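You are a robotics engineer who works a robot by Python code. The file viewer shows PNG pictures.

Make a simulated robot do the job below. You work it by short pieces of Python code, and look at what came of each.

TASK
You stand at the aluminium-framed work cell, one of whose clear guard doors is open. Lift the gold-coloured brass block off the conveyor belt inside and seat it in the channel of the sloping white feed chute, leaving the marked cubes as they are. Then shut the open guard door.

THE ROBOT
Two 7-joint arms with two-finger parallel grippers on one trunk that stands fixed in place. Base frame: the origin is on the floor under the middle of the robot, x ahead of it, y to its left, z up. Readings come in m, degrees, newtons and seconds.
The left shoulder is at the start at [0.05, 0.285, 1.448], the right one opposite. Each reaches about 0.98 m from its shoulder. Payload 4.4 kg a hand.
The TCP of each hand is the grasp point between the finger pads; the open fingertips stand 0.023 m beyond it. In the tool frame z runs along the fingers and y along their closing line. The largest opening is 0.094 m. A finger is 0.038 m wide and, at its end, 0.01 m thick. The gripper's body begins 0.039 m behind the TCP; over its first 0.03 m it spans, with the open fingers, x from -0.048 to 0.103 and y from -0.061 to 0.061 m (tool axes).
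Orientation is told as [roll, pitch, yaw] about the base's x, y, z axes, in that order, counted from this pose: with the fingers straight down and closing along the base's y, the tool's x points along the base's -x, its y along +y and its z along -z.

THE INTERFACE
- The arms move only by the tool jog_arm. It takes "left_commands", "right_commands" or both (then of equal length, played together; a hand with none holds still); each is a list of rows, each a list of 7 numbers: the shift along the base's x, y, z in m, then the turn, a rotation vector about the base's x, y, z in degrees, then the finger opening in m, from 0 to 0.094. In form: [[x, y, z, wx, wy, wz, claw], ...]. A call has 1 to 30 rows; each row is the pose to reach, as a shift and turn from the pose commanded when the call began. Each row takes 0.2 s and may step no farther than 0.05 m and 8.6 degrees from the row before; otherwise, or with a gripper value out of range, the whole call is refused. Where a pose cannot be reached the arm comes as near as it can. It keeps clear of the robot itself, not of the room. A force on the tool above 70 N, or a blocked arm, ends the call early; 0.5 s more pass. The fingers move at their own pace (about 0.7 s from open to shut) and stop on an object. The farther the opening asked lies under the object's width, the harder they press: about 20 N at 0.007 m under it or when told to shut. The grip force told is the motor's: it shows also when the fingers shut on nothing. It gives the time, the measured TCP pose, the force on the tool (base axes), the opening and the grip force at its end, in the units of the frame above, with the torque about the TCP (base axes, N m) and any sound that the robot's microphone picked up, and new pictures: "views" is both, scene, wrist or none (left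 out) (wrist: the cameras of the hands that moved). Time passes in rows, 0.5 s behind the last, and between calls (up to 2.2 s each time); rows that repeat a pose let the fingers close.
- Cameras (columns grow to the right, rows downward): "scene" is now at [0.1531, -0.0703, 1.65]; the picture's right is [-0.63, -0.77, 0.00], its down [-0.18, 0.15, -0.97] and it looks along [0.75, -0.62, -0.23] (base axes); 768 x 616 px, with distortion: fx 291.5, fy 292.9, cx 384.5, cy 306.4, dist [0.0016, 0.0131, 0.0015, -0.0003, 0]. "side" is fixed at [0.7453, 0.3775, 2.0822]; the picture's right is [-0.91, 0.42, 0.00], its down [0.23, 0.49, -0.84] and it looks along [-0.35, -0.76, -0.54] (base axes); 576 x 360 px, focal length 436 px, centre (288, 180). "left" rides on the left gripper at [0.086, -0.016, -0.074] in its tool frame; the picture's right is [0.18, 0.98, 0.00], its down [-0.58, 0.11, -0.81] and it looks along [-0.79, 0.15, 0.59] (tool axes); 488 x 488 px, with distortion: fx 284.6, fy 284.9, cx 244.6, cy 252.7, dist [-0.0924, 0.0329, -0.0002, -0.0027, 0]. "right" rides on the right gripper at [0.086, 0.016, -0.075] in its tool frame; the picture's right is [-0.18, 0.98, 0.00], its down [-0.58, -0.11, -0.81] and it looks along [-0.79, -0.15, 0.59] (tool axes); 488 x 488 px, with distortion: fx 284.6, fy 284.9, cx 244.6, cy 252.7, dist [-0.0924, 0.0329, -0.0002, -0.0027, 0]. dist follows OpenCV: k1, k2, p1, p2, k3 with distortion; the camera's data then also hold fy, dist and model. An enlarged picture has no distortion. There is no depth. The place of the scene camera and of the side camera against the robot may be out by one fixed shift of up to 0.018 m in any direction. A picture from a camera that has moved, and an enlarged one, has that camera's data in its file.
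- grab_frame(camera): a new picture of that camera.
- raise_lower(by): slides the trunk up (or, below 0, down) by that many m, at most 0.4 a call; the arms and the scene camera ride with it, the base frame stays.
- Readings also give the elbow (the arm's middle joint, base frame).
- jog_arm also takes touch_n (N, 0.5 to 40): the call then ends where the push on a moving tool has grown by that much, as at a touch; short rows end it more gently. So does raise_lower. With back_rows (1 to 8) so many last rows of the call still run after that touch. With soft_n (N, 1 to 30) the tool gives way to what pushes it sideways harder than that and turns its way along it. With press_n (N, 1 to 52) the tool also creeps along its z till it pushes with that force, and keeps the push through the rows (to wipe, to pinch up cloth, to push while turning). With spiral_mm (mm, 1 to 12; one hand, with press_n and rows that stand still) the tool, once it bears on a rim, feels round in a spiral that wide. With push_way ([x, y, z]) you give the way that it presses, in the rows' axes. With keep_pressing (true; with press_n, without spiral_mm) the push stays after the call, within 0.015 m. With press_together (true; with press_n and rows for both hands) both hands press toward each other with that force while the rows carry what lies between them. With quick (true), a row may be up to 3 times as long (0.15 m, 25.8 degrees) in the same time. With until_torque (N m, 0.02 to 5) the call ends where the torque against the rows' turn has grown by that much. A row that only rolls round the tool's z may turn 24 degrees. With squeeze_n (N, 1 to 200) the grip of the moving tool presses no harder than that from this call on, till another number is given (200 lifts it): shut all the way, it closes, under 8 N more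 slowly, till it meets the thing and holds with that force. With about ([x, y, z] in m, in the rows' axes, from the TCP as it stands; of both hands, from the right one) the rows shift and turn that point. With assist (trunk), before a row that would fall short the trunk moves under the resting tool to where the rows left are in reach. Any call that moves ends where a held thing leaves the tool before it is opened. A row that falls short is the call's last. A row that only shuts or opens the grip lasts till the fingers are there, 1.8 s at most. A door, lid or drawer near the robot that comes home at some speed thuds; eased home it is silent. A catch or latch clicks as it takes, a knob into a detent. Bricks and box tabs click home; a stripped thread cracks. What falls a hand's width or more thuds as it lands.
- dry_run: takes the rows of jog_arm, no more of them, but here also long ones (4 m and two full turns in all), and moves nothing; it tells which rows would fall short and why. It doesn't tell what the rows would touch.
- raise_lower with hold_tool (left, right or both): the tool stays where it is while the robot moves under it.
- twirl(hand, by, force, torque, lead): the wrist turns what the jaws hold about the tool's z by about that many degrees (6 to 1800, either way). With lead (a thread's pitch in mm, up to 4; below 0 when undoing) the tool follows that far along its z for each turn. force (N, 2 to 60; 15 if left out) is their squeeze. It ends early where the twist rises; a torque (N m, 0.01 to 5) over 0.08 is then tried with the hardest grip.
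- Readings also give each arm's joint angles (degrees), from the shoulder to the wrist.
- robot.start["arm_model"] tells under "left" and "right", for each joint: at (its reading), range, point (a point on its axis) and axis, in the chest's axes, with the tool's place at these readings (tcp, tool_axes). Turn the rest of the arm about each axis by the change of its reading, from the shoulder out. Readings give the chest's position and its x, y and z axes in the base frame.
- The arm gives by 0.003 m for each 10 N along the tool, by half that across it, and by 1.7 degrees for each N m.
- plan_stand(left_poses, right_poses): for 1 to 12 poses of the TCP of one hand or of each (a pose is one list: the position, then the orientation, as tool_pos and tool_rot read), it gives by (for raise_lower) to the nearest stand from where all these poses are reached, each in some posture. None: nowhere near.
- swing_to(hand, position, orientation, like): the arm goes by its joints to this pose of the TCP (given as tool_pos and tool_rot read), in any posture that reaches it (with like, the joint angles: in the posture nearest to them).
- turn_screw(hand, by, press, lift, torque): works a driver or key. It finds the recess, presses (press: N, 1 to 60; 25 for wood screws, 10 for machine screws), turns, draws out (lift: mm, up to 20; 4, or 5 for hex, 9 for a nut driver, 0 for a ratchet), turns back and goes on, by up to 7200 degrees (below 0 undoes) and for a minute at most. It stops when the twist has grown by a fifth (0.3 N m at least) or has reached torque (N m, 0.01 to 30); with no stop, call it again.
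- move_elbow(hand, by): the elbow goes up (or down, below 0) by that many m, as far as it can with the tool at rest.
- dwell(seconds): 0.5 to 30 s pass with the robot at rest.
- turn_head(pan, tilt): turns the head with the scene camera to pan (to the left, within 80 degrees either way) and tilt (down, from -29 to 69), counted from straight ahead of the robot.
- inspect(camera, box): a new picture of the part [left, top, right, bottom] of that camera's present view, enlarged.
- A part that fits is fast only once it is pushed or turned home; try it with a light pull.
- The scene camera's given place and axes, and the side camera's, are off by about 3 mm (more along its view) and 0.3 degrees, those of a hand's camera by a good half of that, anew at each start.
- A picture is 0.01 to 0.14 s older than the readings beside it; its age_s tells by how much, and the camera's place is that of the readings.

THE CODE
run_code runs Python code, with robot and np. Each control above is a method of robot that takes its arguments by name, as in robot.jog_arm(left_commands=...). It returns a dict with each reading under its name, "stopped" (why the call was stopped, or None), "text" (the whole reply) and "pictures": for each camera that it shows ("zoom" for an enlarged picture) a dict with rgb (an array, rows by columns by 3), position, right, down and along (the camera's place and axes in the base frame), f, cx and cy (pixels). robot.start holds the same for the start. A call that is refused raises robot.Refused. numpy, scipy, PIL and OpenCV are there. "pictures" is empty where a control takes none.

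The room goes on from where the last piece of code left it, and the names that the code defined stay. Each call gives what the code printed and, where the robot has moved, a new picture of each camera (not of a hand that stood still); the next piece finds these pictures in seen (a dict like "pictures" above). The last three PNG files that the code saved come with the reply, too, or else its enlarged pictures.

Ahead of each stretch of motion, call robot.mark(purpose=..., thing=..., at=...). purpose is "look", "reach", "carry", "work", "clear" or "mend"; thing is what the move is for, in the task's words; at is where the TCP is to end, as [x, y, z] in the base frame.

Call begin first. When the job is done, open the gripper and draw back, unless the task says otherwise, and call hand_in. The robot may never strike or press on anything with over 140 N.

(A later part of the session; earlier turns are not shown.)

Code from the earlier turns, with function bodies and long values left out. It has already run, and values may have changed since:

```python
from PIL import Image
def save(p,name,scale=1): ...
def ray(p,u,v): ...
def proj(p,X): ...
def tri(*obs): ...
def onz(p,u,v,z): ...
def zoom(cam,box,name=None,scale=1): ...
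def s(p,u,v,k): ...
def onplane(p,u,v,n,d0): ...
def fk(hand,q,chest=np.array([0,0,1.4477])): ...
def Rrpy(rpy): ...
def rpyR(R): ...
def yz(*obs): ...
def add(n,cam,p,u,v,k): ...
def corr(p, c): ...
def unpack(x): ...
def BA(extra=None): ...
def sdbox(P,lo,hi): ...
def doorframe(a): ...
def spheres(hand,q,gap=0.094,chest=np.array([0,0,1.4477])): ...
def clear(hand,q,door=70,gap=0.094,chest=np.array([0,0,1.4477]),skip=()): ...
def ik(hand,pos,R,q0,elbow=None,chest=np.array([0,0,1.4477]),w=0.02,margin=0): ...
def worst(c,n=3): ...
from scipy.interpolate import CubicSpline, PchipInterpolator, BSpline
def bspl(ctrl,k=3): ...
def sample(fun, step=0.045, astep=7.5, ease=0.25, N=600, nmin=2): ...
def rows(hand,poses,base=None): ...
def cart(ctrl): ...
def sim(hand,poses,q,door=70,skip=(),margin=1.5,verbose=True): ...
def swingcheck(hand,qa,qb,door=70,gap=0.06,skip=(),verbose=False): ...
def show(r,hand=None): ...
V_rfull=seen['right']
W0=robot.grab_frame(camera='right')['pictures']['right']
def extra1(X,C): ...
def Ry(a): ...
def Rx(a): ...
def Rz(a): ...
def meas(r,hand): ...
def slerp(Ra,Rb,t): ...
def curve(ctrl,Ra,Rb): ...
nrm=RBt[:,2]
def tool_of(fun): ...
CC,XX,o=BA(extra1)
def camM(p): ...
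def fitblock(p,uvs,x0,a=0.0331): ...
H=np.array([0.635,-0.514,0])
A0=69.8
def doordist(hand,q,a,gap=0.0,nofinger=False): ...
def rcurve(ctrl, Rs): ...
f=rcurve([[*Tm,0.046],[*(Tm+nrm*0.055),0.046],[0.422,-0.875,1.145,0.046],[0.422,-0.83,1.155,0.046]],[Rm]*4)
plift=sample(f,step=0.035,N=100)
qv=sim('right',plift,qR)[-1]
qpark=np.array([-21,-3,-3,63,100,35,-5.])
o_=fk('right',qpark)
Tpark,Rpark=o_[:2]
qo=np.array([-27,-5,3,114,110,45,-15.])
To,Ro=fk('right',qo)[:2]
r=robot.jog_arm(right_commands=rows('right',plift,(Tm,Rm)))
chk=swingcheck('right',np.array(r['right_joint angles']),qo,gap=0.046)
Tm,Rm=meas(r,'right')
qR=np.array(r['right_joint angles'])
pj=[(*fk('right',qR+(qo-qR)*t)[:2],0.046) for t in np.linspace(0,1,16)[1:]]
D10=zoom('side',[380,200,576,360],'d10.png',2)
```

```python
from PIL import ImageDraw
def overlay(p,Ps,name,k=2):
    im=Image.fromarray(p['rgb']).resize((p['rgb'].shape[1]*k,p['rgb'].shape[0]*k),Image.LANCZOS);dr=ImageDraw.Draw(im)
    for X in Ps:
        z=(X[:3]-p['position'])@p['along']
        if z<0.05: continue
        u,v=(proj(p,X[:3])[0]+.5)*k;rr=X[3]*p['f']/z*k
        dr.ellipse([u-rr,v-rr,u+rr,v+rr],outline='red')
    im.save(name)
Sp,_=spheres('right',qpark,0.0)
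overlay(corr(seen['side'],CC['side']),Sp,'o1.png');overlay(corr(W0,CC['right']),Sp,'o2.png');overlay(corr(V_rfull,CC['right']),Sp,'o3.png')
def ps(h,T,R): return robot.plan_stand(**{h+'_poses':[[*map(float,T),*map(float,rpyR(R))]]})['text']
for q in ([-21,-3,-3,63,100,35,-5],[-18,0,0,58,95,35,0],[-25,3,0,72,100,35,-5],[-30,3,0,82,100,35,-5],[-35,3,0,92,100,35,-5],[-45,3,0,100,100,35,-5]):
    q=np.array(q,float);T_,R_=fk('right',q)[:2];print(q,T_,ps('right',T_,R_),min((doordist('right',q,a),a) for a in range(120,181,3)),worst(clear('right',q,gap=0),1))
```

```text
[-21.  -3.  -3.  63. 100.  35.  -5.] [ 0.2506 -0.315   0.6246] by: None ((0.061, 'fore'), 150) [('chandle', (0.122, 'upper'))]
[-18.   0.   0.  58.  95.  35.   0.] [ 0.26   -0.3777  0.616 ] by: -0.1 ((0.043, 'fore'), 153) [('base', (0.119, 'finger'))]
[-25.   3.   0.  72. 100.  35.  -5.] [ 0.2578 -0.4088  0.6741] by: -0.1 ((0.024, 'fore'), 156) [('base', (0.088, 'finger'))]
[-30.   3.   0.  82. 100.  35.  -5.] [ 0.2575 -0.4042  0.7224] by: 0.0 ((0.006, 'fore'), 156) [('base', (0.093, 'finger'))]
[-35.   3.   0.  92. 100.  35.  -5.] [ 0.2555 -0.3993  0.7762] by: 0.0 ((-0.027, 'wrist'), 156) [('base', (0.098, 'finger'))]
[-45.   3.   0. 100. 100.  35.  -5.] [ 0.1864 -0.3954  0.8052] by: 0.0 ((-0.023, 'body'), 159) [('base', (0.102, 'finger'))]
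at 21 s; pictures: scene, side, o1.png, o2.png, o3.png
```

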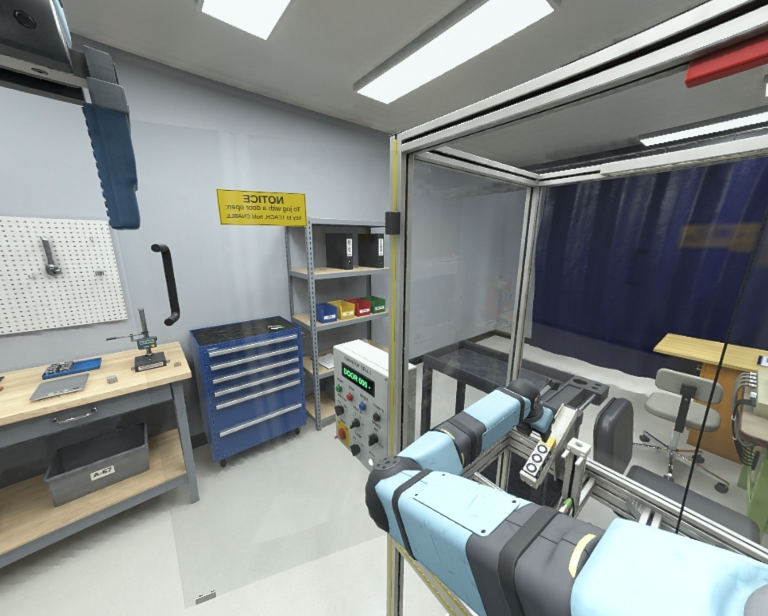

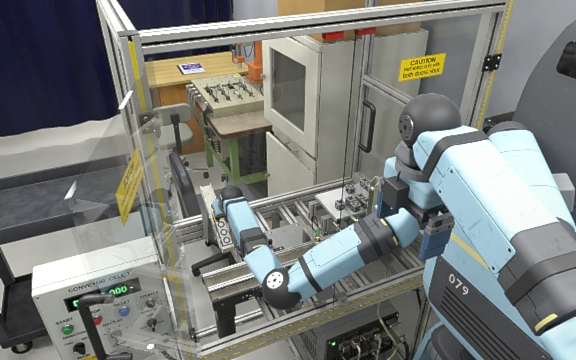

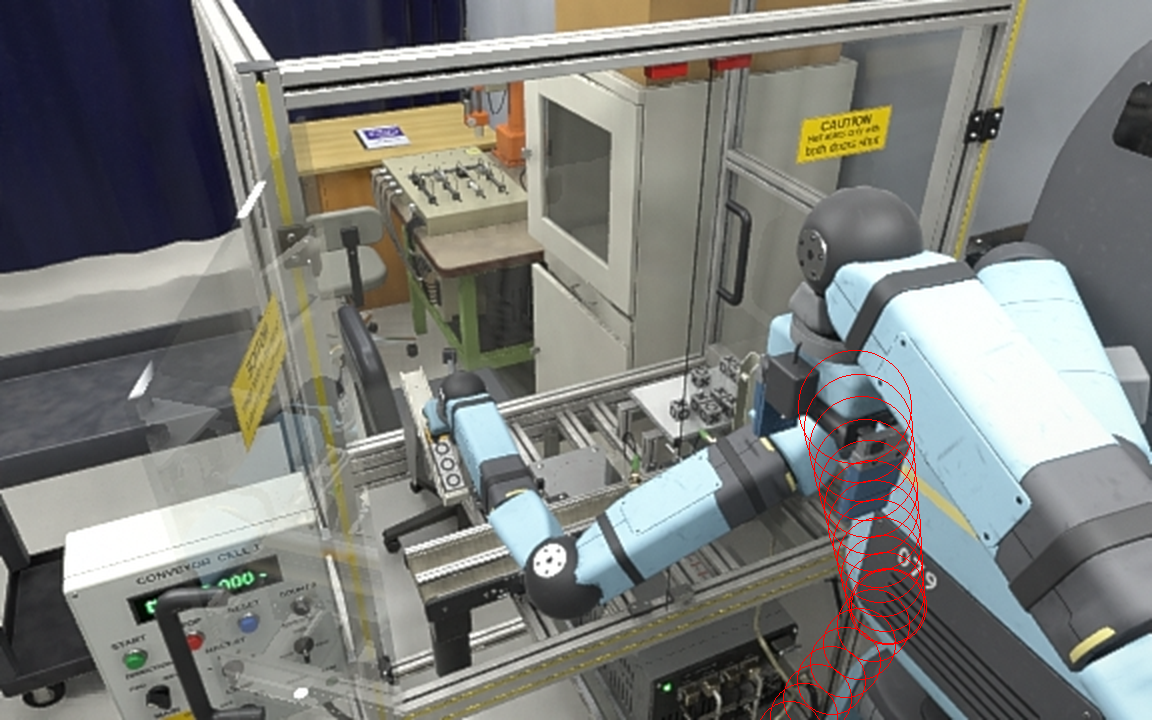

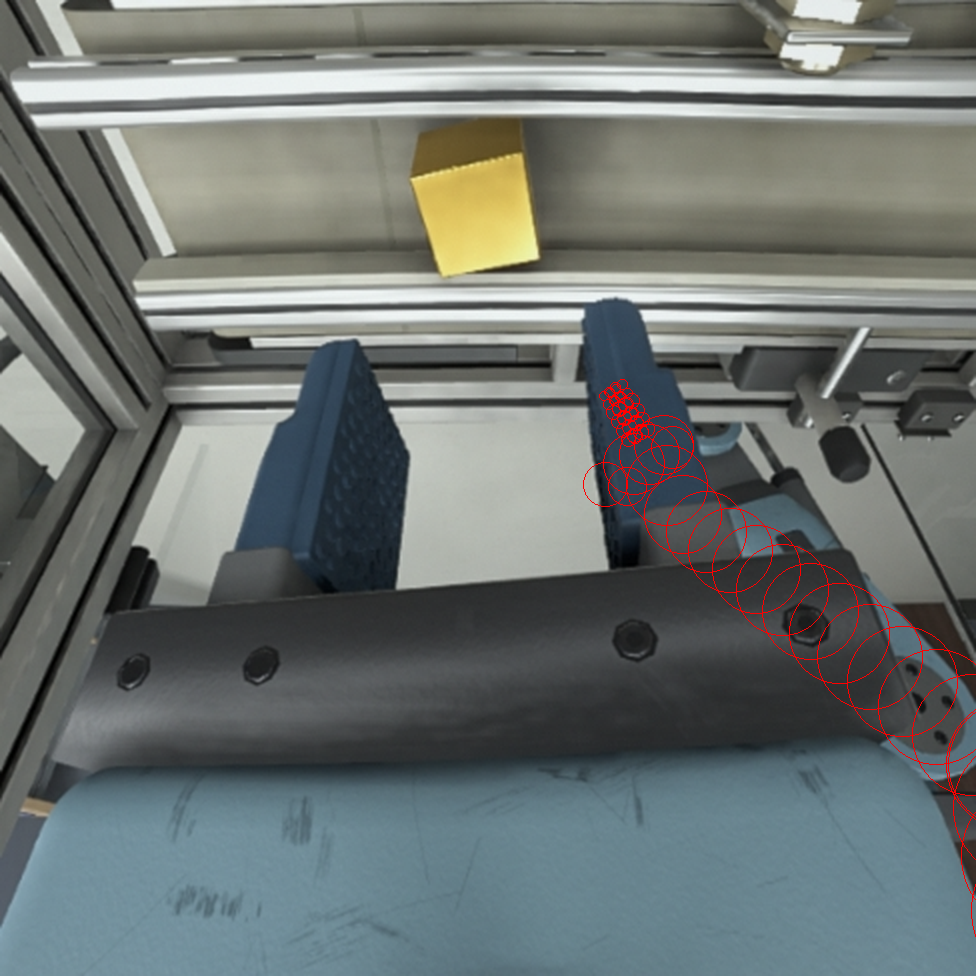

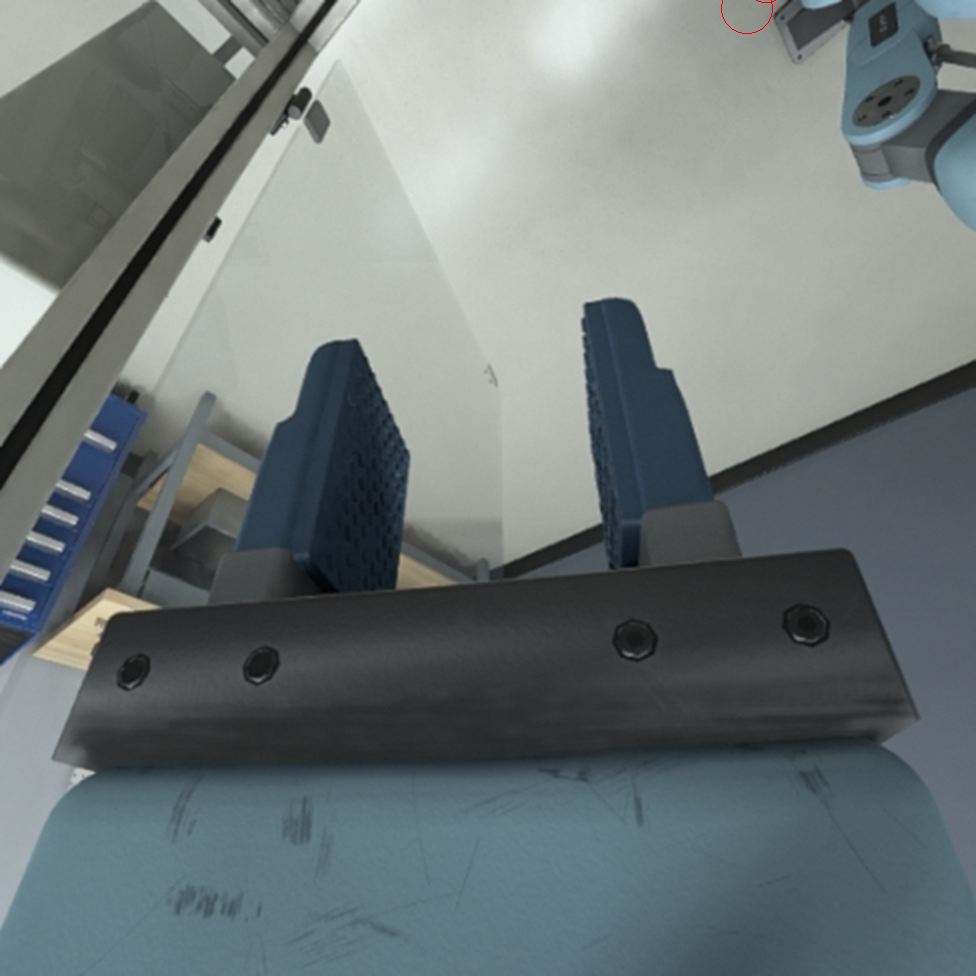

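```python
qo=np.array([-27,2.5,-3,114,108,45,-13.]);To,Ro=fk('right',qo)[:2]
print(swingcheck('right',qR,qo,gap=0.046))
try:
    r=robot.swing_to(hand='right',position=[float(v) for v in To],orientation=[float(v) for v in rpyR(Ro)],like=[float(v) for v in qo]);show(r,'right')
except robot.Refused as e: print('refused',e)
```

```text
((0.073, 'door', 'cam', np.float64(0.68)), np.float64(0.093))
stopped: None
   clock: 25.1
   right_tool_pos: [0.395, -0.3777, 0.9829]
   right_tool_rot: [75.8, -3.0, -130.0]
   right_contact_force: [0.1, -1.3, -0.2]
   right_wrist_torque: [0.01, 0.0, 0.0]
   right_finger_gap: 0.0459
   right_grasp_force: 0.1
   right_joint angles: [-26.9, 1.9, -2.7, 114.0, 107.6, 44.8, -13.3]
   right_elbow: [-0.1202, -0.2996, 1.0614]
   trunk travel left (down, up): [-0.527, 0.037]
   chest position: [-0.0, -0.0, 1.4472]
   chest axes: [[1.0, 0.0, -0.0001], [0.0, 1.0, 0.0], [0.0001, 0.0, 1.0]]
   head pan, tilt: [-39.3, 13.4]
at 25 s; pictures: scene, right, side
```

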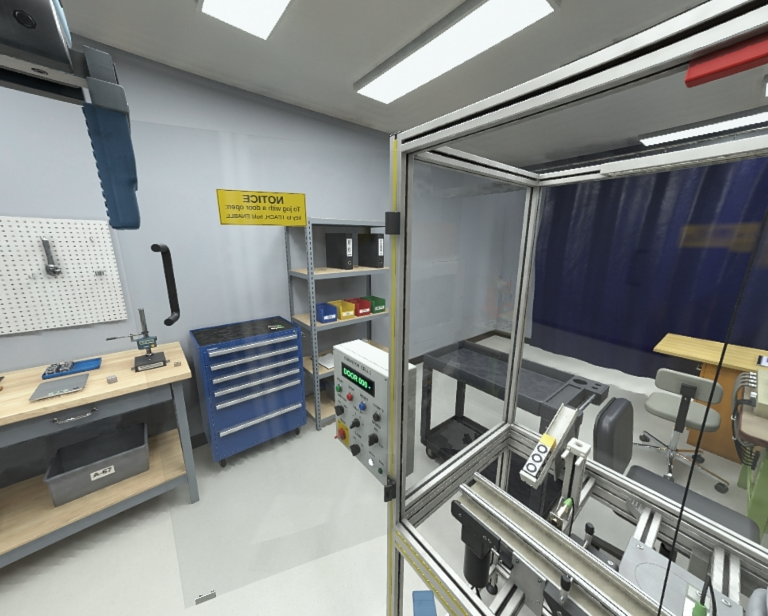

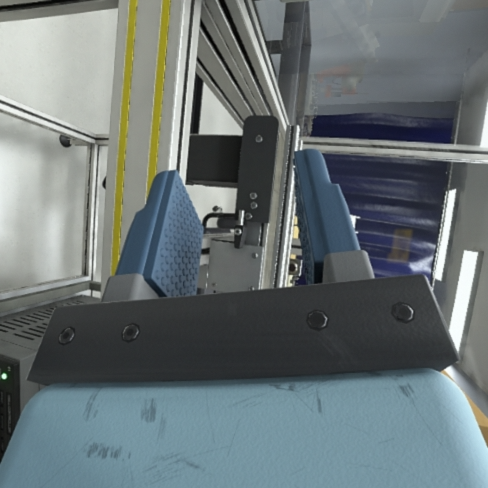

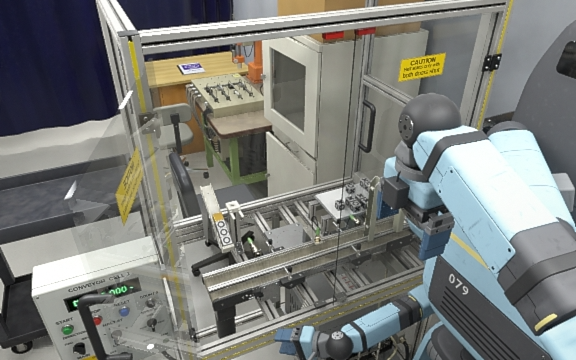

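```python
S11=zoom('scene',[495,398,610,490],'s11.png',1.5)
Tm,Rm=meas(r,'right');qR=np.array(r['right_joint angles'])
qpark=np.array([-21,0,-6,63,100,55,-8.]);Tpark,Rpark=fk('right',qpark)[:2]
pd=sample(rcurve([[*Tm,0.046],[*Tpark,0.0]],[Rm,Rpark]),step=0.044,N=100)
Q=sim('right',pd,qR);print(min((doordist('right',Q[-1],a),a) for a in range(100,181,2)))
rw=rows('right',pd,(Tm,Rm));d=robot.dry_run(right_commands=rw)['text'];print(d)
if d.startswith('every'):
    robot.mark(purpose='clear',thing='right arm out of the guard door\'s swing',at=[float(v) for v in Tpark])
    r=robot.jog_arm(right_commands=rw);show(r)
    qR=np.array(r['right_joint angles']);print(min((doordist('right',qR,a),a) for a in range(100,181,2)))
def Rh(psi,xup=1,pitch=0):
    z=np.array([np.cos(np.radians(psi))*np.cos(np.radians(pitch)),np.sin(np.radians(psi))*np.cos(np.radians(pitch)),-np.sin(np.radians(pitch))])
    x=np.array([0,0,xup*1.]);x-=z*(x@z);x/=np.linalg.norm(x);return np.array([x,np.cross(z,x),z]).T
for q in ([90,0,-80,35,0,60,-85],[90,0,-80,35,0,60,0]):
    o_=fk('left',np.array(q,float));print(o_[0],'\n',o_[1])
```

```text
1 [ 0.389 -0.377  0.971] [-27.   2.  -3. 113. 107.  45. -13.] 0.0 0.0 [-0.13 -0.3   1.07] [('chandle', (0.122, 'upper')), ('base', (0.134, 'finger'))]
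2 [ 0.376 -0.377  0.946] [-28.   1.  -3. 110. 106.  45. -13.] 0.0 0.0 [-0.13 -0.29  1.07] [('chandle', (0.122, 'upper')), ('base', (0.127, 'finger'))]
3 [ 0.358 -0.376  0.909] [-29.   1.  -3. 106. 105.  46. -13.] 0.0 0.0 [-0.14 -0.29  1.07] [('chandle', (0.122, 'upper')), ('base', (0.123, 'finger'))]
4 [ 0.339 -0.375  0.872] [-29.   1.  -3. 102. 104.  47. -12.] 0.0 0.0 [-0.14 -0.29  1.07] [('base', (0.121, 'finger')), ('chandle', (0.122, 'upper'))]
5 [ 0.32  -0.374  0.835] [-29.   0.  -3.  97. 103.  48. -12.] 0.0 0.0 [-0.14 -0.29  1.07] [('chandle', (0.122, 'upper')), ('base', (0.122, 'finger'))]
6 [ 0.301 -0.373  0.798] [-29.  -0.  -3.  92. 102.  49. -12.] 0.0 0.0 [-0.13 -0.28  1.07] [('chandle', (0.122, 'upper')), ('base', (0.123, 'finger'))]
7 [ 0.283 -0.372  0.761] [-28.  -0.  -3.  86. 101.  50. -11.] 0.0 0.0 [-0.13 -0.28  1.07] [('chandle', (0.122, 'upper')), ('base', (0.124, 'finger'))]
8 [ 0.264 -0.371  0.723] [-26.  -1.  -3.  79. 100.  51. -11.] 0.0 0.0 [-0.12 -0.28  1.06] [('chandle', (0.122, 'upper')), ('base', (0.125, 'finger'))]
9 [ 0.245 -0.37   0.686] [-24.  -1.  -3.  72.  99.  52. -10.] 0.0 0.0 [-0.1  -0.28  1.06] [('chandle', (0.122, 'upper')), ('base', (0.126, 'finger'))]
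10 [ 0.233 -0.369  0.662] [-22.  -1.  -3.  66.  98.  53.  -9.] 0.0 0.0 [-0.09 -0.27  1.05] [('chandle', (0.122, 'upper')), ('base', (0.127, 'finger'))]
11 [ 0.226 -0.369  0.649] [-21.  -1.  -4.  63.  98.  53.  -8.] 0.0 0.0 [-0.08 -0.27  1.05] [('chandle', (0.122, 'upper')), ('base', (0.127, 'finger'))]
((0.058, 'fore'), 150)
right hand would fall short: row 6, 7, 8, 9, 10, 11 (row 6: the arm would meet the robot's body; short by 0.009 m and 1.0 degrees; the last pose is in reach with the trunk moved by -0.4 m; with assist the robot looks for a place from which the rows are in reach)
[ 0.7949 -0.1035  1.5162] 
 [[ 0.0868 -0.9924 -0.0872]
 [ 0.1657  0.1007 -0.981 ]
 [ 0.9823  0.0707  0.1732]]
[ 0.7948 -0.1035  1.5162] 
 [[ 0.9962 -0.     -0.0872]
 [-0.0859  0.1739 -0.981 ]
 [ 0.0152  0.9848  0.1732]]
at 25 s; pictures: scene, side, s11.png
```

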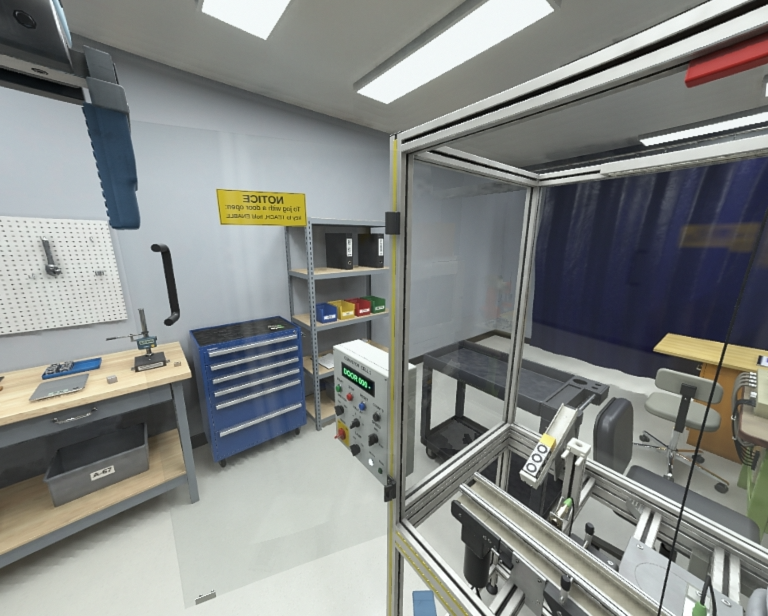

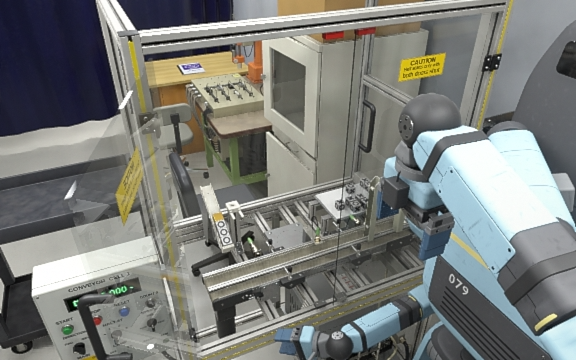

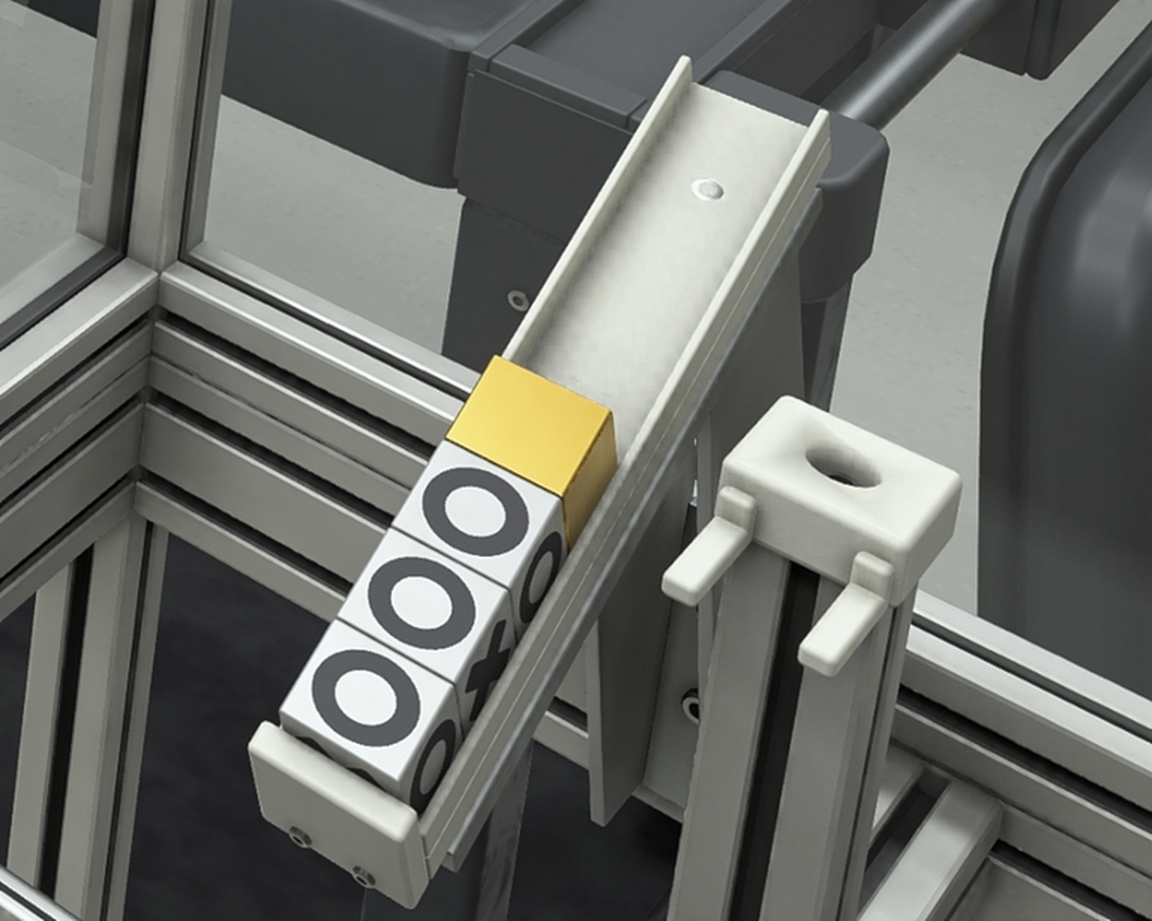

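```python
for qp in ([-21,1,0,60,100,50,-8],[-22,2,-1,60,100,48,-8],[-22,3,-2,60,100,45,-8],[-24,3,0,62,100,40,-8]):
    qpark=np.array(qp,float);Tpark,Rpark=fk('right',qpark)[:2]
    pd=sample(rcurve([[*Tm,0.046],[*((Tm+Tpark)/2+[0,-0.005,0]),0.02],[*Tpark,0.0]],[Rm,slerp(Rm,Rpark,.5),Rpark]),step=0.044,N=100)
    Q=sim('right',pd,qR,verbose=False);print(qp,Tpark,Q[-1].round(0),min((doordist('right',Q[-1],a),a) for a in range(100,181,2)),min(worst(clear('right',q,gap=0.02),1)[0][1] for q in Q))
    print('   ',robot.dry_run(right_commands=rows('right',pd,(Tm,Rm)))['text'])
```

```text
[-21, 1, 0, 60, 100, 50, -8] [ 0.2038 -0.4196  0.6327] [-21.   2.  -1.  60. 101.  51.  -8.] ((0.057, 'fore'), 156) (0.076, 'finger')
    every row is in reach
[-22, 2, -1, 60, 100, 48, -8] [ 0.1953 -0.4206  0.6283] [-22.   3.  -2.  60. 101.  49.  -8.] ((0.065, 'fore'), 158) (0.075, 'finger')
    every row is in reach
[-22, 3, -2, 60, 100, 45, -8] [ 0.2021 -0.4194  0.6251] [-22.   4.  -3.  60. 101.  46.  -8.] ((0.063, 'fore'), 158) (0.077, 'finger')
    every row is in reach
[-24, 3, 0, 62, 100, 40, -8] [ 0.1926 -0.4241  0.6253] [-24.   5.  -3.  62. 103.  42.  -7.] ((0.067, 'fore'), 158) (0.073, 'finger')
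    every row is in reach
at 25 s; pictures: scene, side
```

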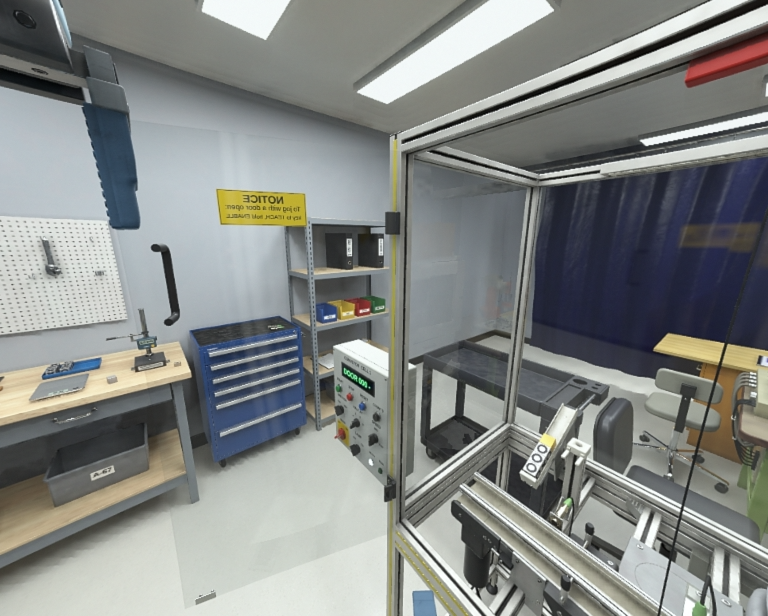

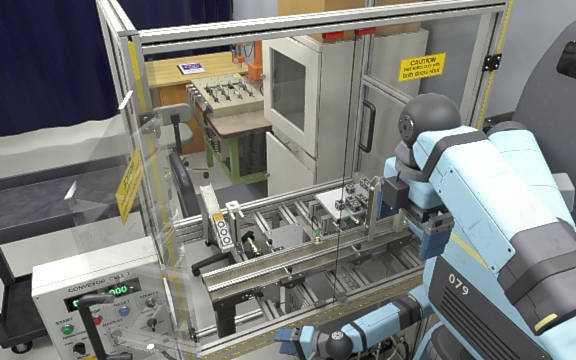

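```python
Wn=robot.grab_frame(camera='right')['pictures']['right']
led,e=tri(s(corr(D10,CC['side']),62,647,2),(corr(Wn,CC['right']),4,376));print(led,e)
for uv in ((112,665),(253,605),(345,670),(400,710)): print(uv,onz(*s(corr(D10,CC['side']),*uv,2),led[2]-0.02))
Z=zoom('right',[0,250,140,390],'z.png',2)
```

```text
[ 0.0319 -0.6634  0.4253] [0.0012, 0.0012]
(112, 665) [-0.0113 -0.6361  0.4053]
(253, 605) [-0.1784 -0.6382  0.4053]
(345, 670) [-0.2178 -0.5369  0.4053]
(400, 710) [-0.2394 -0.4783  0.4053]
at 25 s; pictures: z.png
```

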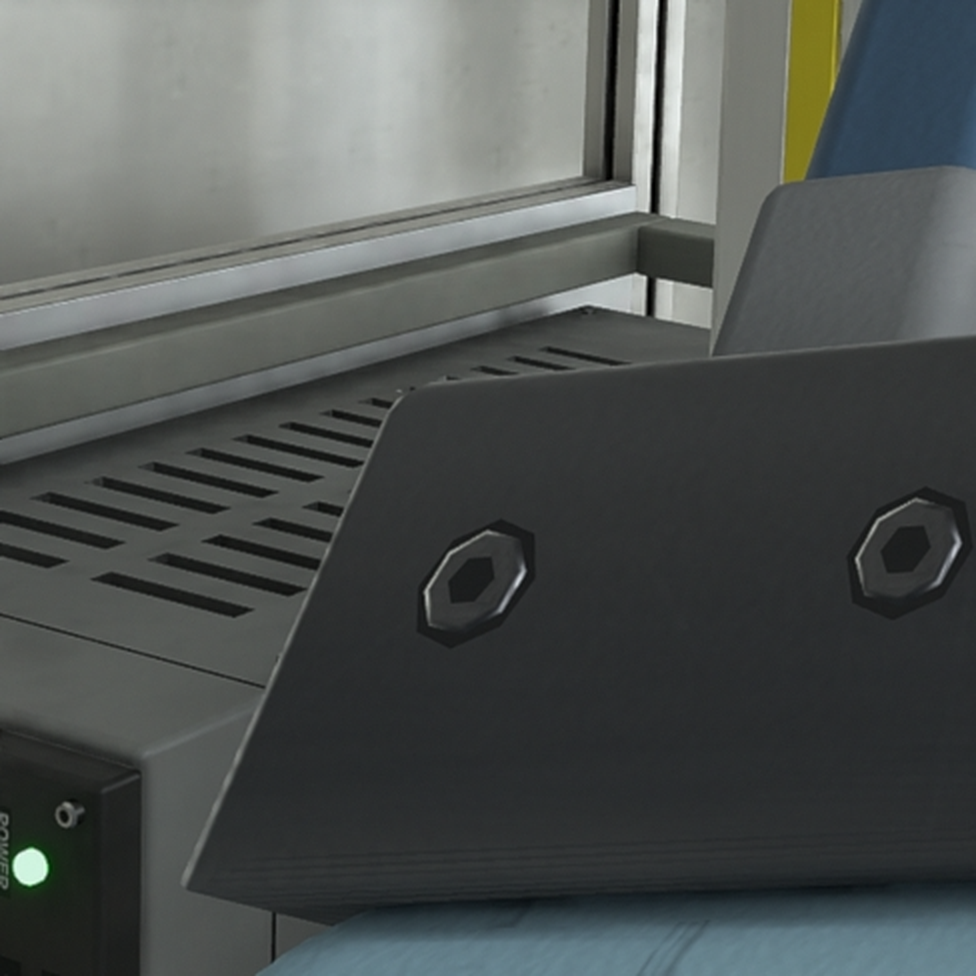

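```python
qpark=np.array([-21,2,-1,60,100,48,-8.]);Tpark,Rpark=fk('right',qpark)[:2]
pd=sample(rcurve([[*Tm,0.046],[*((Tm+Tpark)/2+[0,-0.005,0]),0.02],[*Tpark,0.0]],[Rm,slerp(Rm,Rpark,.5),Rpark]),step=0.044,N=100)
rw=rows('right',pd,(Tm,Rm));d=robot.dry_run(right_commands=rw)['text'];print(d)
if d.startswith('every'):
    robot.mark(purpose='clear',thing='right arm out of the guard door\'s swing',at=[float(v) for v in Tpark])
    r=robot.jog_arm(right_commands=rw);show(r)
    qR=np.array(r['right_joint angles']);print(min((doordist('right',qR,a),a) for a in range(100,181,2)))
TL,RL=meas(r,'left');qL=np.array(r['left_joint angles'])
ZL=1.385
def onpane(a,rad,off,z):
    t,n=doorframe(a);return H+rad*t+(off-0.013)*n+[0,0,z]
print('edge',onpane(A0,0.4894,0,ZL))
Thook=np.array([0.818,-0.064,ZL]);Rhook=Rh(-90)
pl=sample(rcurve([[*TL,0.094],[0.52,0.01,1.55,0.05],[0.72,0.025,1.41,0.0],[0.818,0.025,ZL,0.0],[0.819,-0.01,ZL,0.0],[*Thook,0.0]],[RL,slerp(RL,Rh(-75),.5),Rh(-72),Rh(-72),Rh(-82),Rhook]),step=0.04,astep=7,N=200)
QL=sim('left',pl,qL,skip=('door',))
print([doordist('left',q,A0) for q in QL])
print(robot.dry_run(left_commands=rows('left',pl,(TL,RL)))['text'])
```

```text
every row is in reach
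stopped: None
   clock: 28.0
   left_tool_pos: [0.355, -0.019, 1.6744]
   left_tool_rot: [0.0, 0.1, -0.1]
   left_contact_force: [-0.4, -0.1, 1.0]
   left_wrist_torque: [0.0, 0.0, 0.01]
   left_finger_gap: 0.094
   left_grasp_force: 0.1
   left_joint angles: [127.6, 12.8, -72.9, 95.8, -48.8, 107.4, -84.6]
   left_elbow: [0.3735, 0.3569, 1.7035]
   right_tool_pos: [0.2094, -0.4206, 0.6312]
   right_tool_rot: [43.1, -36.8, -122.2]
   right_contact_force: [0.0, -0.2, 0.1]
   right_wrist_torque: [0.02, 0.02, 0.0]
   right_finger_gap: 0.0
   right_grasp_force: 13.8
   right_joint angles: [-21.2, 2.6, -1.8, 60.3, 100.8, 48.1, -7.8]
   right_elbow: [-0.0816, -0.3005, 1.0508]
   right joints allow a turn about the tool's z of: [180.0, -170.0]
   trunk travel left (down, up): [-0.527, 0.037]
   chest position: [-0.0001, -0.0, 1.4474]
   chest axes: [[1.0, 0.0, 0.0], [0.0, 1.0, 0.0], [0.0, 0.0, 1.0]]
   head pan, tilt: [-39.3, 13.4]
((0.056, 'fore'), 156)
edge [ 0.7918 -0.0502  1.385 ]
1 [ 0.361 -0.018  1.67 ] [127.  13. -73.  96. -49. 106. -84.] 0.0 0.0 [0.38 0.36 1.7 ] [('rail', (0.447, 'body')), ('chandle', (0.45, 'cam'))]
2 [ 0.373 -0.016  1.661] [125.  15. -74.  96. -49. 103. -82.] 0.0 0.0 [0.38 0.37 1.69] [('rail', (0.454, 'body')), ('chandle', (0.457, 'cam'))]
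3 [ 0.391 -0.013  1.647] [122.  17. -74.  97. -49.  99. -80.] 0.0 0.0 [0.39 0.39 1.67] [('rail', (0.466, 'body')), ('chandle', (0.469, 'cam'))]
4 [ 0.409 -0.01   1.634] [119.  19. -75.  97. -49.  95. -78.] 0.0 0.0 [0.4  0.4  1.65] [('rail', (0.478, 'body')), ('chandle', (0.483, 'cam'))]
5 [ 0.428 -0.007  1.62 ] [116.  21. -75.  97. -49.  91. -75.] 0.0 0.0 [0.41 0.42 1.63] [('rail', (0.487, 'cam')), ('chandle', (0.498, 'cam'))]
6 [ 0.446 -0.004  1.606] [114.  23. -75.  98. -49.  86. -74.] 0.0 0.0 [0.41 0.43 1.61] [('rail', (0.495, 'cam')), ('side', (0.502, 'finger'))]
7 [ 0.465 -0.001  1.593] [111.  25. -76.  98. -49.  82. -72.] 0.0 0.0 [0.41 0.44 1.59] [('side', (0.501, 'finger')), ('rail', (0.505, 'cam'))]
8 [0.484 0.001 1.579] [108.  27. -76.  98. -49.  77. -71.] 0.0 0.0 [0.41 0.46 1.57] [('side', (0.499, 'finger')), ('rail', (0.515, 'cam'))]
9 [0.503 0.004 1.565] [105.  28. -76.  98. -49.  73. -69.] 0.0 0.0 [0.42 0.47 1.55] [('side', (0.499, 'finger')), ('rail', (0.527, 'cam'))]
10 [0.523 0.006 1.551] [102.  29. -76.  97. -49.  68. -68.] 0.0 0.0 [0.42 0.47 1.53] [('side', (0.5, 'finger')), ('rail', (0.539, 'cam'))]
11 [0.543 0.009 1.536] [ 99.  31. -76.  97. -49.  63. -67.] 0.0 0.0 [0.42 0.48 1.51] [('side', (0.501, 'finger')), ('panel', (0.533, 'finger'))]
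12 [0.563 0.011 1.522] [ 96.  32. -76.  96. -49.  59. -66.] 0.0 0.0 [0.42 0.49 1.49] [('side', (0.503, 'finger')), ('panel', (0.528, 'finger'))]
13 [0.584 0.013 1.507] [ 93.  32. -75.  95. -48.  54. -65.] 0.0 0.0 [0.41 0.49 1.47] [('side', (0.506, 'finger')), ('panel', (0.523, 'finger'))]
14 [0.605 0.015 1.493] [ 90.  33. -75.  94. -48.  49. -65.] 0.0 0.0 [0.41 0.49 1.45] [('side', (0.509, 'finger')), ('panel', (0.518, 'finger'))]
15 [0.628 0.017 1.478] [ 87.  33. -74.  92. -47.  45. -64.] 0.0 0.0 [0.41 0.49 1.43] [('side', (0.513, 'finger')), ('panel', (0.515, 'finger'))]
16 [0.651 0.019 1.462] [ 84.  32. -74.  90. -46.  40. -64.] 0.0 0.0 [0.41 0.49 1.41] [('panel', (0.511, 'finger')), ('side', (0.517, 'finger'))]
17 [0.677 0.021 1.447] [ 80.  31. -72.  88. -45.  36. -64.] 0.0 0.0 [0.41 0.49 1.39] [('panel', (0.506, 'finger')), ('side', (0.519, 'finger'))]
18 [0.705 0.022 1.43 ] [ 77.  30. -71.  84. -43.  33. -65.] 0.0 0.0 [0.42 0.48 1.37] [('panel', (0.502, 'finger')), ('side', (0.521, 'finger'))]
19 [0.74  0.024 1.412] [ 74.  27. -68.  79. -41.  31. -67.] 0.0 0.0 [0.42 0.46 1.35] [('panel', (0.499, 'finger')), ('side', (0.526, 'finger'))]
20 [0.776 0.023 1.397] [ 72.  23. -65.  71. -39.  32. -70.] 0.0 0.0 [0.43 0.43 1.33] [('panel', (0.496, 'finger')), ('side', (0.532, 'finger'))]
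21 [0.811 0.009 1.387] [ 72.  16. -62.  58. -37.  41. -76.] 0.0 0.0 [0.44 0.38 1.33] [('panel', (0.481, 'finger')), ('side', (0.526, 'finger'))]
22 [ 0.818 -0.024  1.385] [ 74.   9. -61.  47. -35.  52. -81.] 0.0 0.0 [0.45 0.33 1.34] [('panel', (0.448, 'finger')), ('side', (0.496, 'finger'))]
23 [ 0.818 -0.051  1.385] [ 76.   4. -61.  40. -34.  58. -83.] 0.0 0.0 [0.46 0.3  1.35] [('panel', (0.422, 'finger')), ('side', (0.471, 'finger'))]
24 [ 0.818 -0.064  1.385] [ 77.   1. -61.  36. -34.  61. -84.] 0.0 0.0 [0.46 0.28 1.36] [('panel', (0.409, 'finger')), ('side', (0.458, 'finger'))]
[(0.348, 'body'), (0.337, 'body'), (0.322, 'body'), (0.307, 'body'), (0.292, 'body'), (0.275, 'body'), (0.258, 'body'), (0.241, 'body'), (0.225, 'body'), (0.209, 'body'), (0.195, 'body'), (0.182, 'body'), (0.17, 'body'), (0.159, 'body'), (0.15, 'body'), (0.132, 'finger'), (0.11, 'finger'), (0.086, 'finger'), (0.062, 'finger'), (0.048, 'finger'), (0.038, 'finger'), (0.015, 'finger'), (0.009, 'finger'), (0.009, 'finger')]
every row is in reach
at 28 s; pictures: scene, right, side
```

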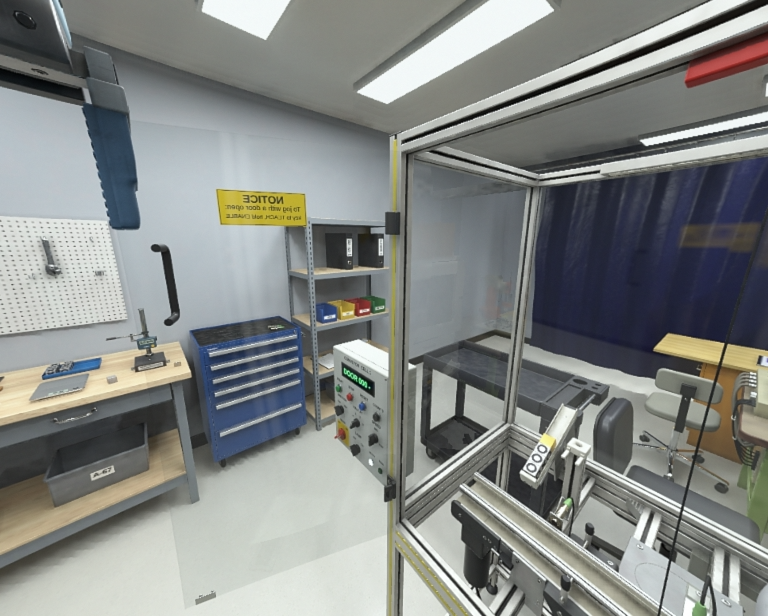

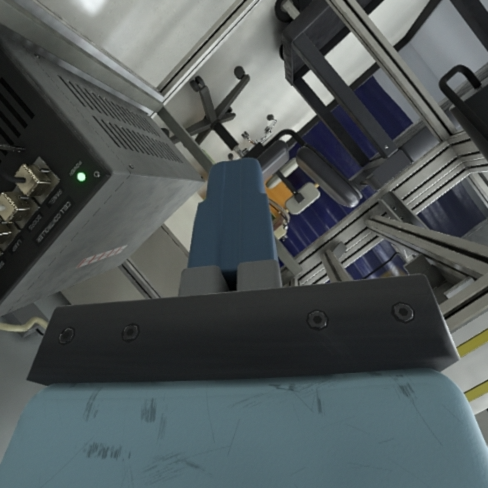

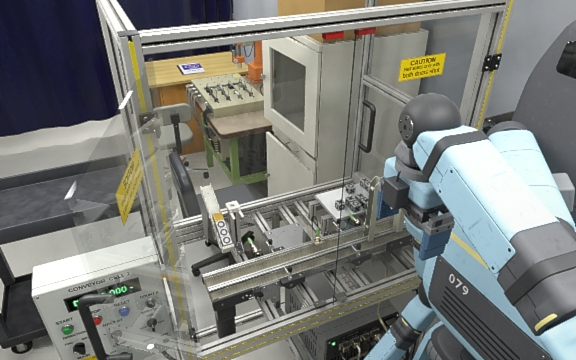

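```python
prof=np.array([[0.023,0.006],[0.019,0.0095],[0.005,0.0105],[0.003,0.0128],[-0.028,0.0135],[-0.029,0.0152],[-0.038,0.0152]])  # finger back: (tool z, half thickness)
pf=np.vstack([np.linspace(a,b,12) for a,b in zip(prof[:-1],prof[1:])])
def contact(a,psi,rho,z=ZL):
    t,n=doorframe(a);R=Rh(psi);zt=R[:,2];side=R[:,1]*(-np.sign(R[:,1]@n))
    T=onpane(a,rho,0,z)-0.023*zt
    Pp=np.vstack([T+pf[:,:1]*zt+sg*pf[:,1:]*side for sg in (1,-1)]);m=(Pp-H)@t<=0.4894
    return T-n*(((Pp[m]-H)@n+0.013).min()),R
AE=164
psi_f=PchipInterpolator([A0,95,120,140,AE],[-90,-84,-84,-93,-108]);rho_f=PchipInterpolator([A0,90,130,AE],[0.46,0.452,0.45,0.42])
def pullfun(u):
    a=A0+(AE-A0)*u;T,R=contact(a,float(psi_f(a)),float(rho_f(a)));return T,R,0.0
angs=np.linspace(A0,AE,20);pp=[pullfun((a-A0)/(AE-A0)) for a in angs]
QP=sim('left',pp,QL[-1],skip=('door',))
print([doordist('left',q,a,nofinger=True) for q,a in zip(QP,angs)])
print(robot.dry_run(left_commands=rows('left',pl[2::3]+pp,(TL,RL)))['text'])
```

```text
1 [ 0.804 -0.063  1.385] [ 75.   4. -61.  42. -34.  58. -82.] 0.0 0.0 [0.46 0.3  1.35] [('panel', (0.41, 'finger')), ('side', (0.455, 'finger'))]
2 [ 0.765 -0.052  1.385] [ 72.  12. -63.  59. -36.  48. -77.] 0.0 0.0 [0.45 0.35 1.33] [('panel', (0.421, 'finger')), ('side', (0.456, 'finger'))]
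3 [ 0.723 -0.045  1.385] [ 70.  18. -65.  72. -37.  40. -73.] 0.0 0.0 [0.43 0.4  1.32] [('panel', (0.428, 'finger')), ('side', (0.458, 'finger'))]
4 [ 0.682 -0.041  1.385] [ 69.  23. -67.  83. -39.  33. -69.] 0.0 0.0 [0.42 0.43 1.32] [('panel', (0.432, 'finger')), ('side', (0.46, 'finger'))]
5 [ 0.64  -0.039  1.385] [ 69.  27. -70.  92. -40.  26. -66.] 0.0 0.0 [0.41 0.46 1.32] [('panel', (0.435, 'finger')), ('side', (0.461, 'finger'))]
6 [ 0.598 -0.041  1.385] [ 71.  30. -74. 100. -42.  20. -63.] 0.0 0.0 [0.41 0.48 1.33] [('panel', (0.438, 'finger')), ('side', (0.461, 'finger'))]
7 [ 0.556 -0.046  1.385] [ 73.  32. -78. 107. -43.  13. -60.] 0.0 0.0 [0.4  0.49 1.34] [('panel', (0.441, 'finger')), ('side', (0.461, 'finger'))]
8 [ 0.516 -0.055  1.385] [ 77.  33. -84. 113. -43.   6. -57.] 0.0 0.0 [0.41 0.49 1.37] [('panel', (0.444, 'finger')), ('side', (0.46, 'finger'))]
9 [ 0.478 -0.067  1.385] [ 82.  32. -91. 118. -41.  -2. -57.] 0.0 0.0 [0.41 0.49 1.4 ] [('panel', (0.448, 'finger')), ('side', (0.459, 'finger'))]
10 [ 0.441 -0.083  1.385] [ 87.  30. -97. 122. -38. -10. -58.] 0.0 0.0 [0.42 0.48 1.43] [('panel', (0.451, 'finger')), ('side', (0.457, 'finger'))]
11 [ 0.406 -0.101  1.385] [  91.   26. -101.  125.  -34.  -18.  -60.] 0.0 0.0 [0.44 0.45 1.45] [('panel', (0.454, 'finger')), ('side', (0.456, 'finger'))]
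12 [ 0.373 -0.123  1.385] [  93.   21. -103.  127.  -31.  -24.  -62.] 0.0 0.0 [0.45 0.42 1.46] [('chandle', (0.422, 'finger')), ('closed', (0.431, 'finger'))]
13 [ 0.343 -0.148  1.385] [  94.   16. -104.  128.  -29.  -27.  -63.] 0.0 0.0 [0.46 0.39 1.47] [('chandle', (0.384, 'finger')), ('closed', (0.395, 'finger'))]
14 [ 0.315 -0.175  1.385] [  94.   11. -103.  127.  -28.  -29.  -63.] 0.0 0.0 [0.47 0.35 1.47] [('chandle', (0.346, 'finger')), ('closed', (0.357, 'finger'))]
15 [ 0.292 -0.206  1.385] [  94.    6. -103.  124.  -28.  -29.  -63.] 0.0 0.0 [0.47 0.31 1.47] [('chandle', (0.309, 'finger')), ('closed', (0.319, 'finger'))]
16 [ 0.272 -0.24   1.385] [  94.    0. -102.  121.  -27.  -28.  -63.] 0.0 0.0 [0.47 0.27 1.47] [('chandle', (0.272, 'finger')), ('closed', (0.28, 'finger'))]
17 [ 0.257 -0.276  1.385] [  93.   -5. -101.  116.  -28.  -26.  -62.] 0.0 0.0 [0.47 0.23 1.47] [('chandle', (0.236, 'finger')), ('closed', (0.241, 'finger'))]
18 [ 0.246 -0.313  1.385] [  92.  -10. -100.  111.  -29.  -22.  -62.] 0.0 0.0 [0.46 0.19 1.46] [('closed', (0.203, 'finger')), ('chandle', (0.204, 'finger'))]
19 [ 0.238 -0.351  1.385] [ 89. -14. -98. 104. -30. -16. -61.] 0.0 0.0 [0.45 0.16 1.44] [('closed', (0.166, 'finger')), ('chandle', (0.175, 'finger'))]
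20 [ 0.235 -0.389  1.385] [ 86. -18. -96.  97. -33.  -9. -62.] 0.0 0.0 [0.44 0.13 1.42] [('closed', (0.132, 'finger')), ('chandle', (0.154, 'finger'))]
[(0.025, 'body'), (0.023, 'body'), (0.023, 'body'), (0.022, 'body'), (0.023, 'body'), (0.023, 'body'), (0.024, 'body'), (0.025, 'body'), (0.026, 'body'), (0.027, 'body'), (0.027, 'body'), (0.029, 'body'), (0.03, 'body'), (0.032, 'body'), (0.035, 'body'), (0.033, 'cam'), (0.03, 'cam'), (0.03, 'cam'), (0.031, 'cam'), (0.036, 'cam')]
every row is in reach
at 28 s; pictures: scene, side
```

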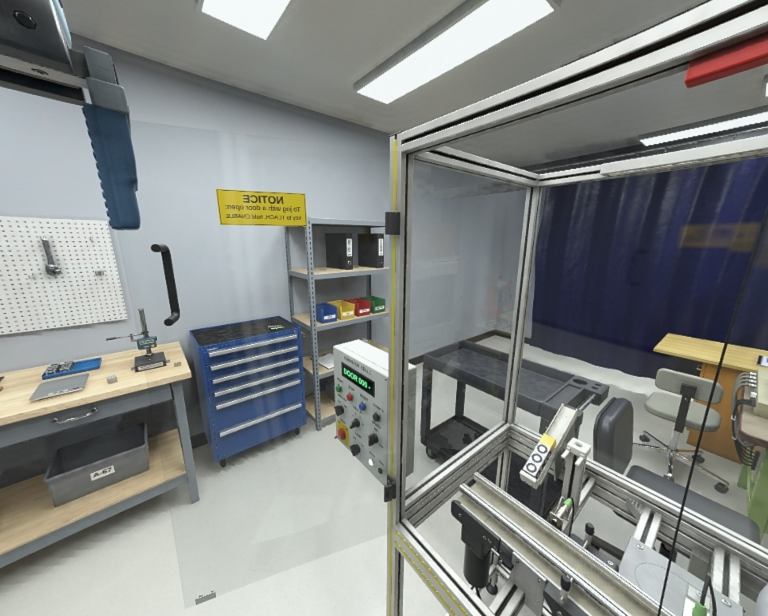

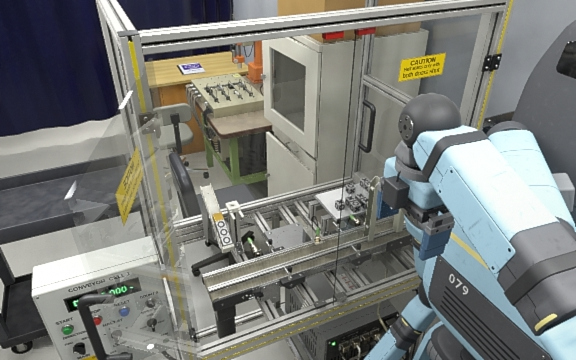

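```python
robot.mark(purpose='reach',thing='free edge of the open guard door',at=[float(v) for v in Thook])
r=robot.jog_arm(left_commands=rows('left',pl,(TL,RL)));show(r,'left')
L1=zoom('left',[100,20,400,320],'l1.png',2)
print((proj(corr(L1,CC['left']),np.array([onpane(A0,0.4894,0,z) for z in (1.2,1.3,1.385,1.41,1.43)]))+.5)*2)
S12=zoom('scene',[60,300,230,436],'s12.png',1.5)
print((proj(corr(S12,CC['scene']),np.array([onpane(A0,0.4894,0,z) for z in (1.35,1.385,1.45)]))+.5)*1.5)
```

```text
stopped: None
   clock: 33.3
   left_tool_pos: [0.8157, -0.0632, 1.3862]
   left_tool_rot: [100.7, 89.8, -169.4]
   left_contact_force: [-0.2, 0.0, 1.2]
   left_wrist_torque: [-0.02, -0.03, 0.04]
   left_finger_gap: 0.0
   left_grasp_force: 15.0
   left_joint angles: [76.9, 2.0, -61.6, 36.5, -33.2, 60.4, -83.9]
   left_elbow: [0.4607, 0.282, 1.3581]
   left joints allow a turn about the tool's z of: [90.0, -270.0]
   trunk travel left (down, up): [-0.527, 0.037]
   chest position: [-0.0004, 0.0002, 1.4461]
   chest axes: [[1.0, -0.0001, 0.0001], [0.0001, 1.0, -0.0001], [-0.0001, 0.0001, 1.0]]
   head pan, tilt: [-39.3, 13.4]
[[ 437.0702 1144.9208]
 [ 512.3031 1033.3788]
 [ 657.6     817.9583]
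 [ 739.3686  696.7263]
 [ 834.095   556.2829]]
[[612.6092 690.8925]
 [589.64   574.4431]
 [545.1202 348.7373]]
at 33 s; pictures: scene, left, side, l1.png, s12.png
```

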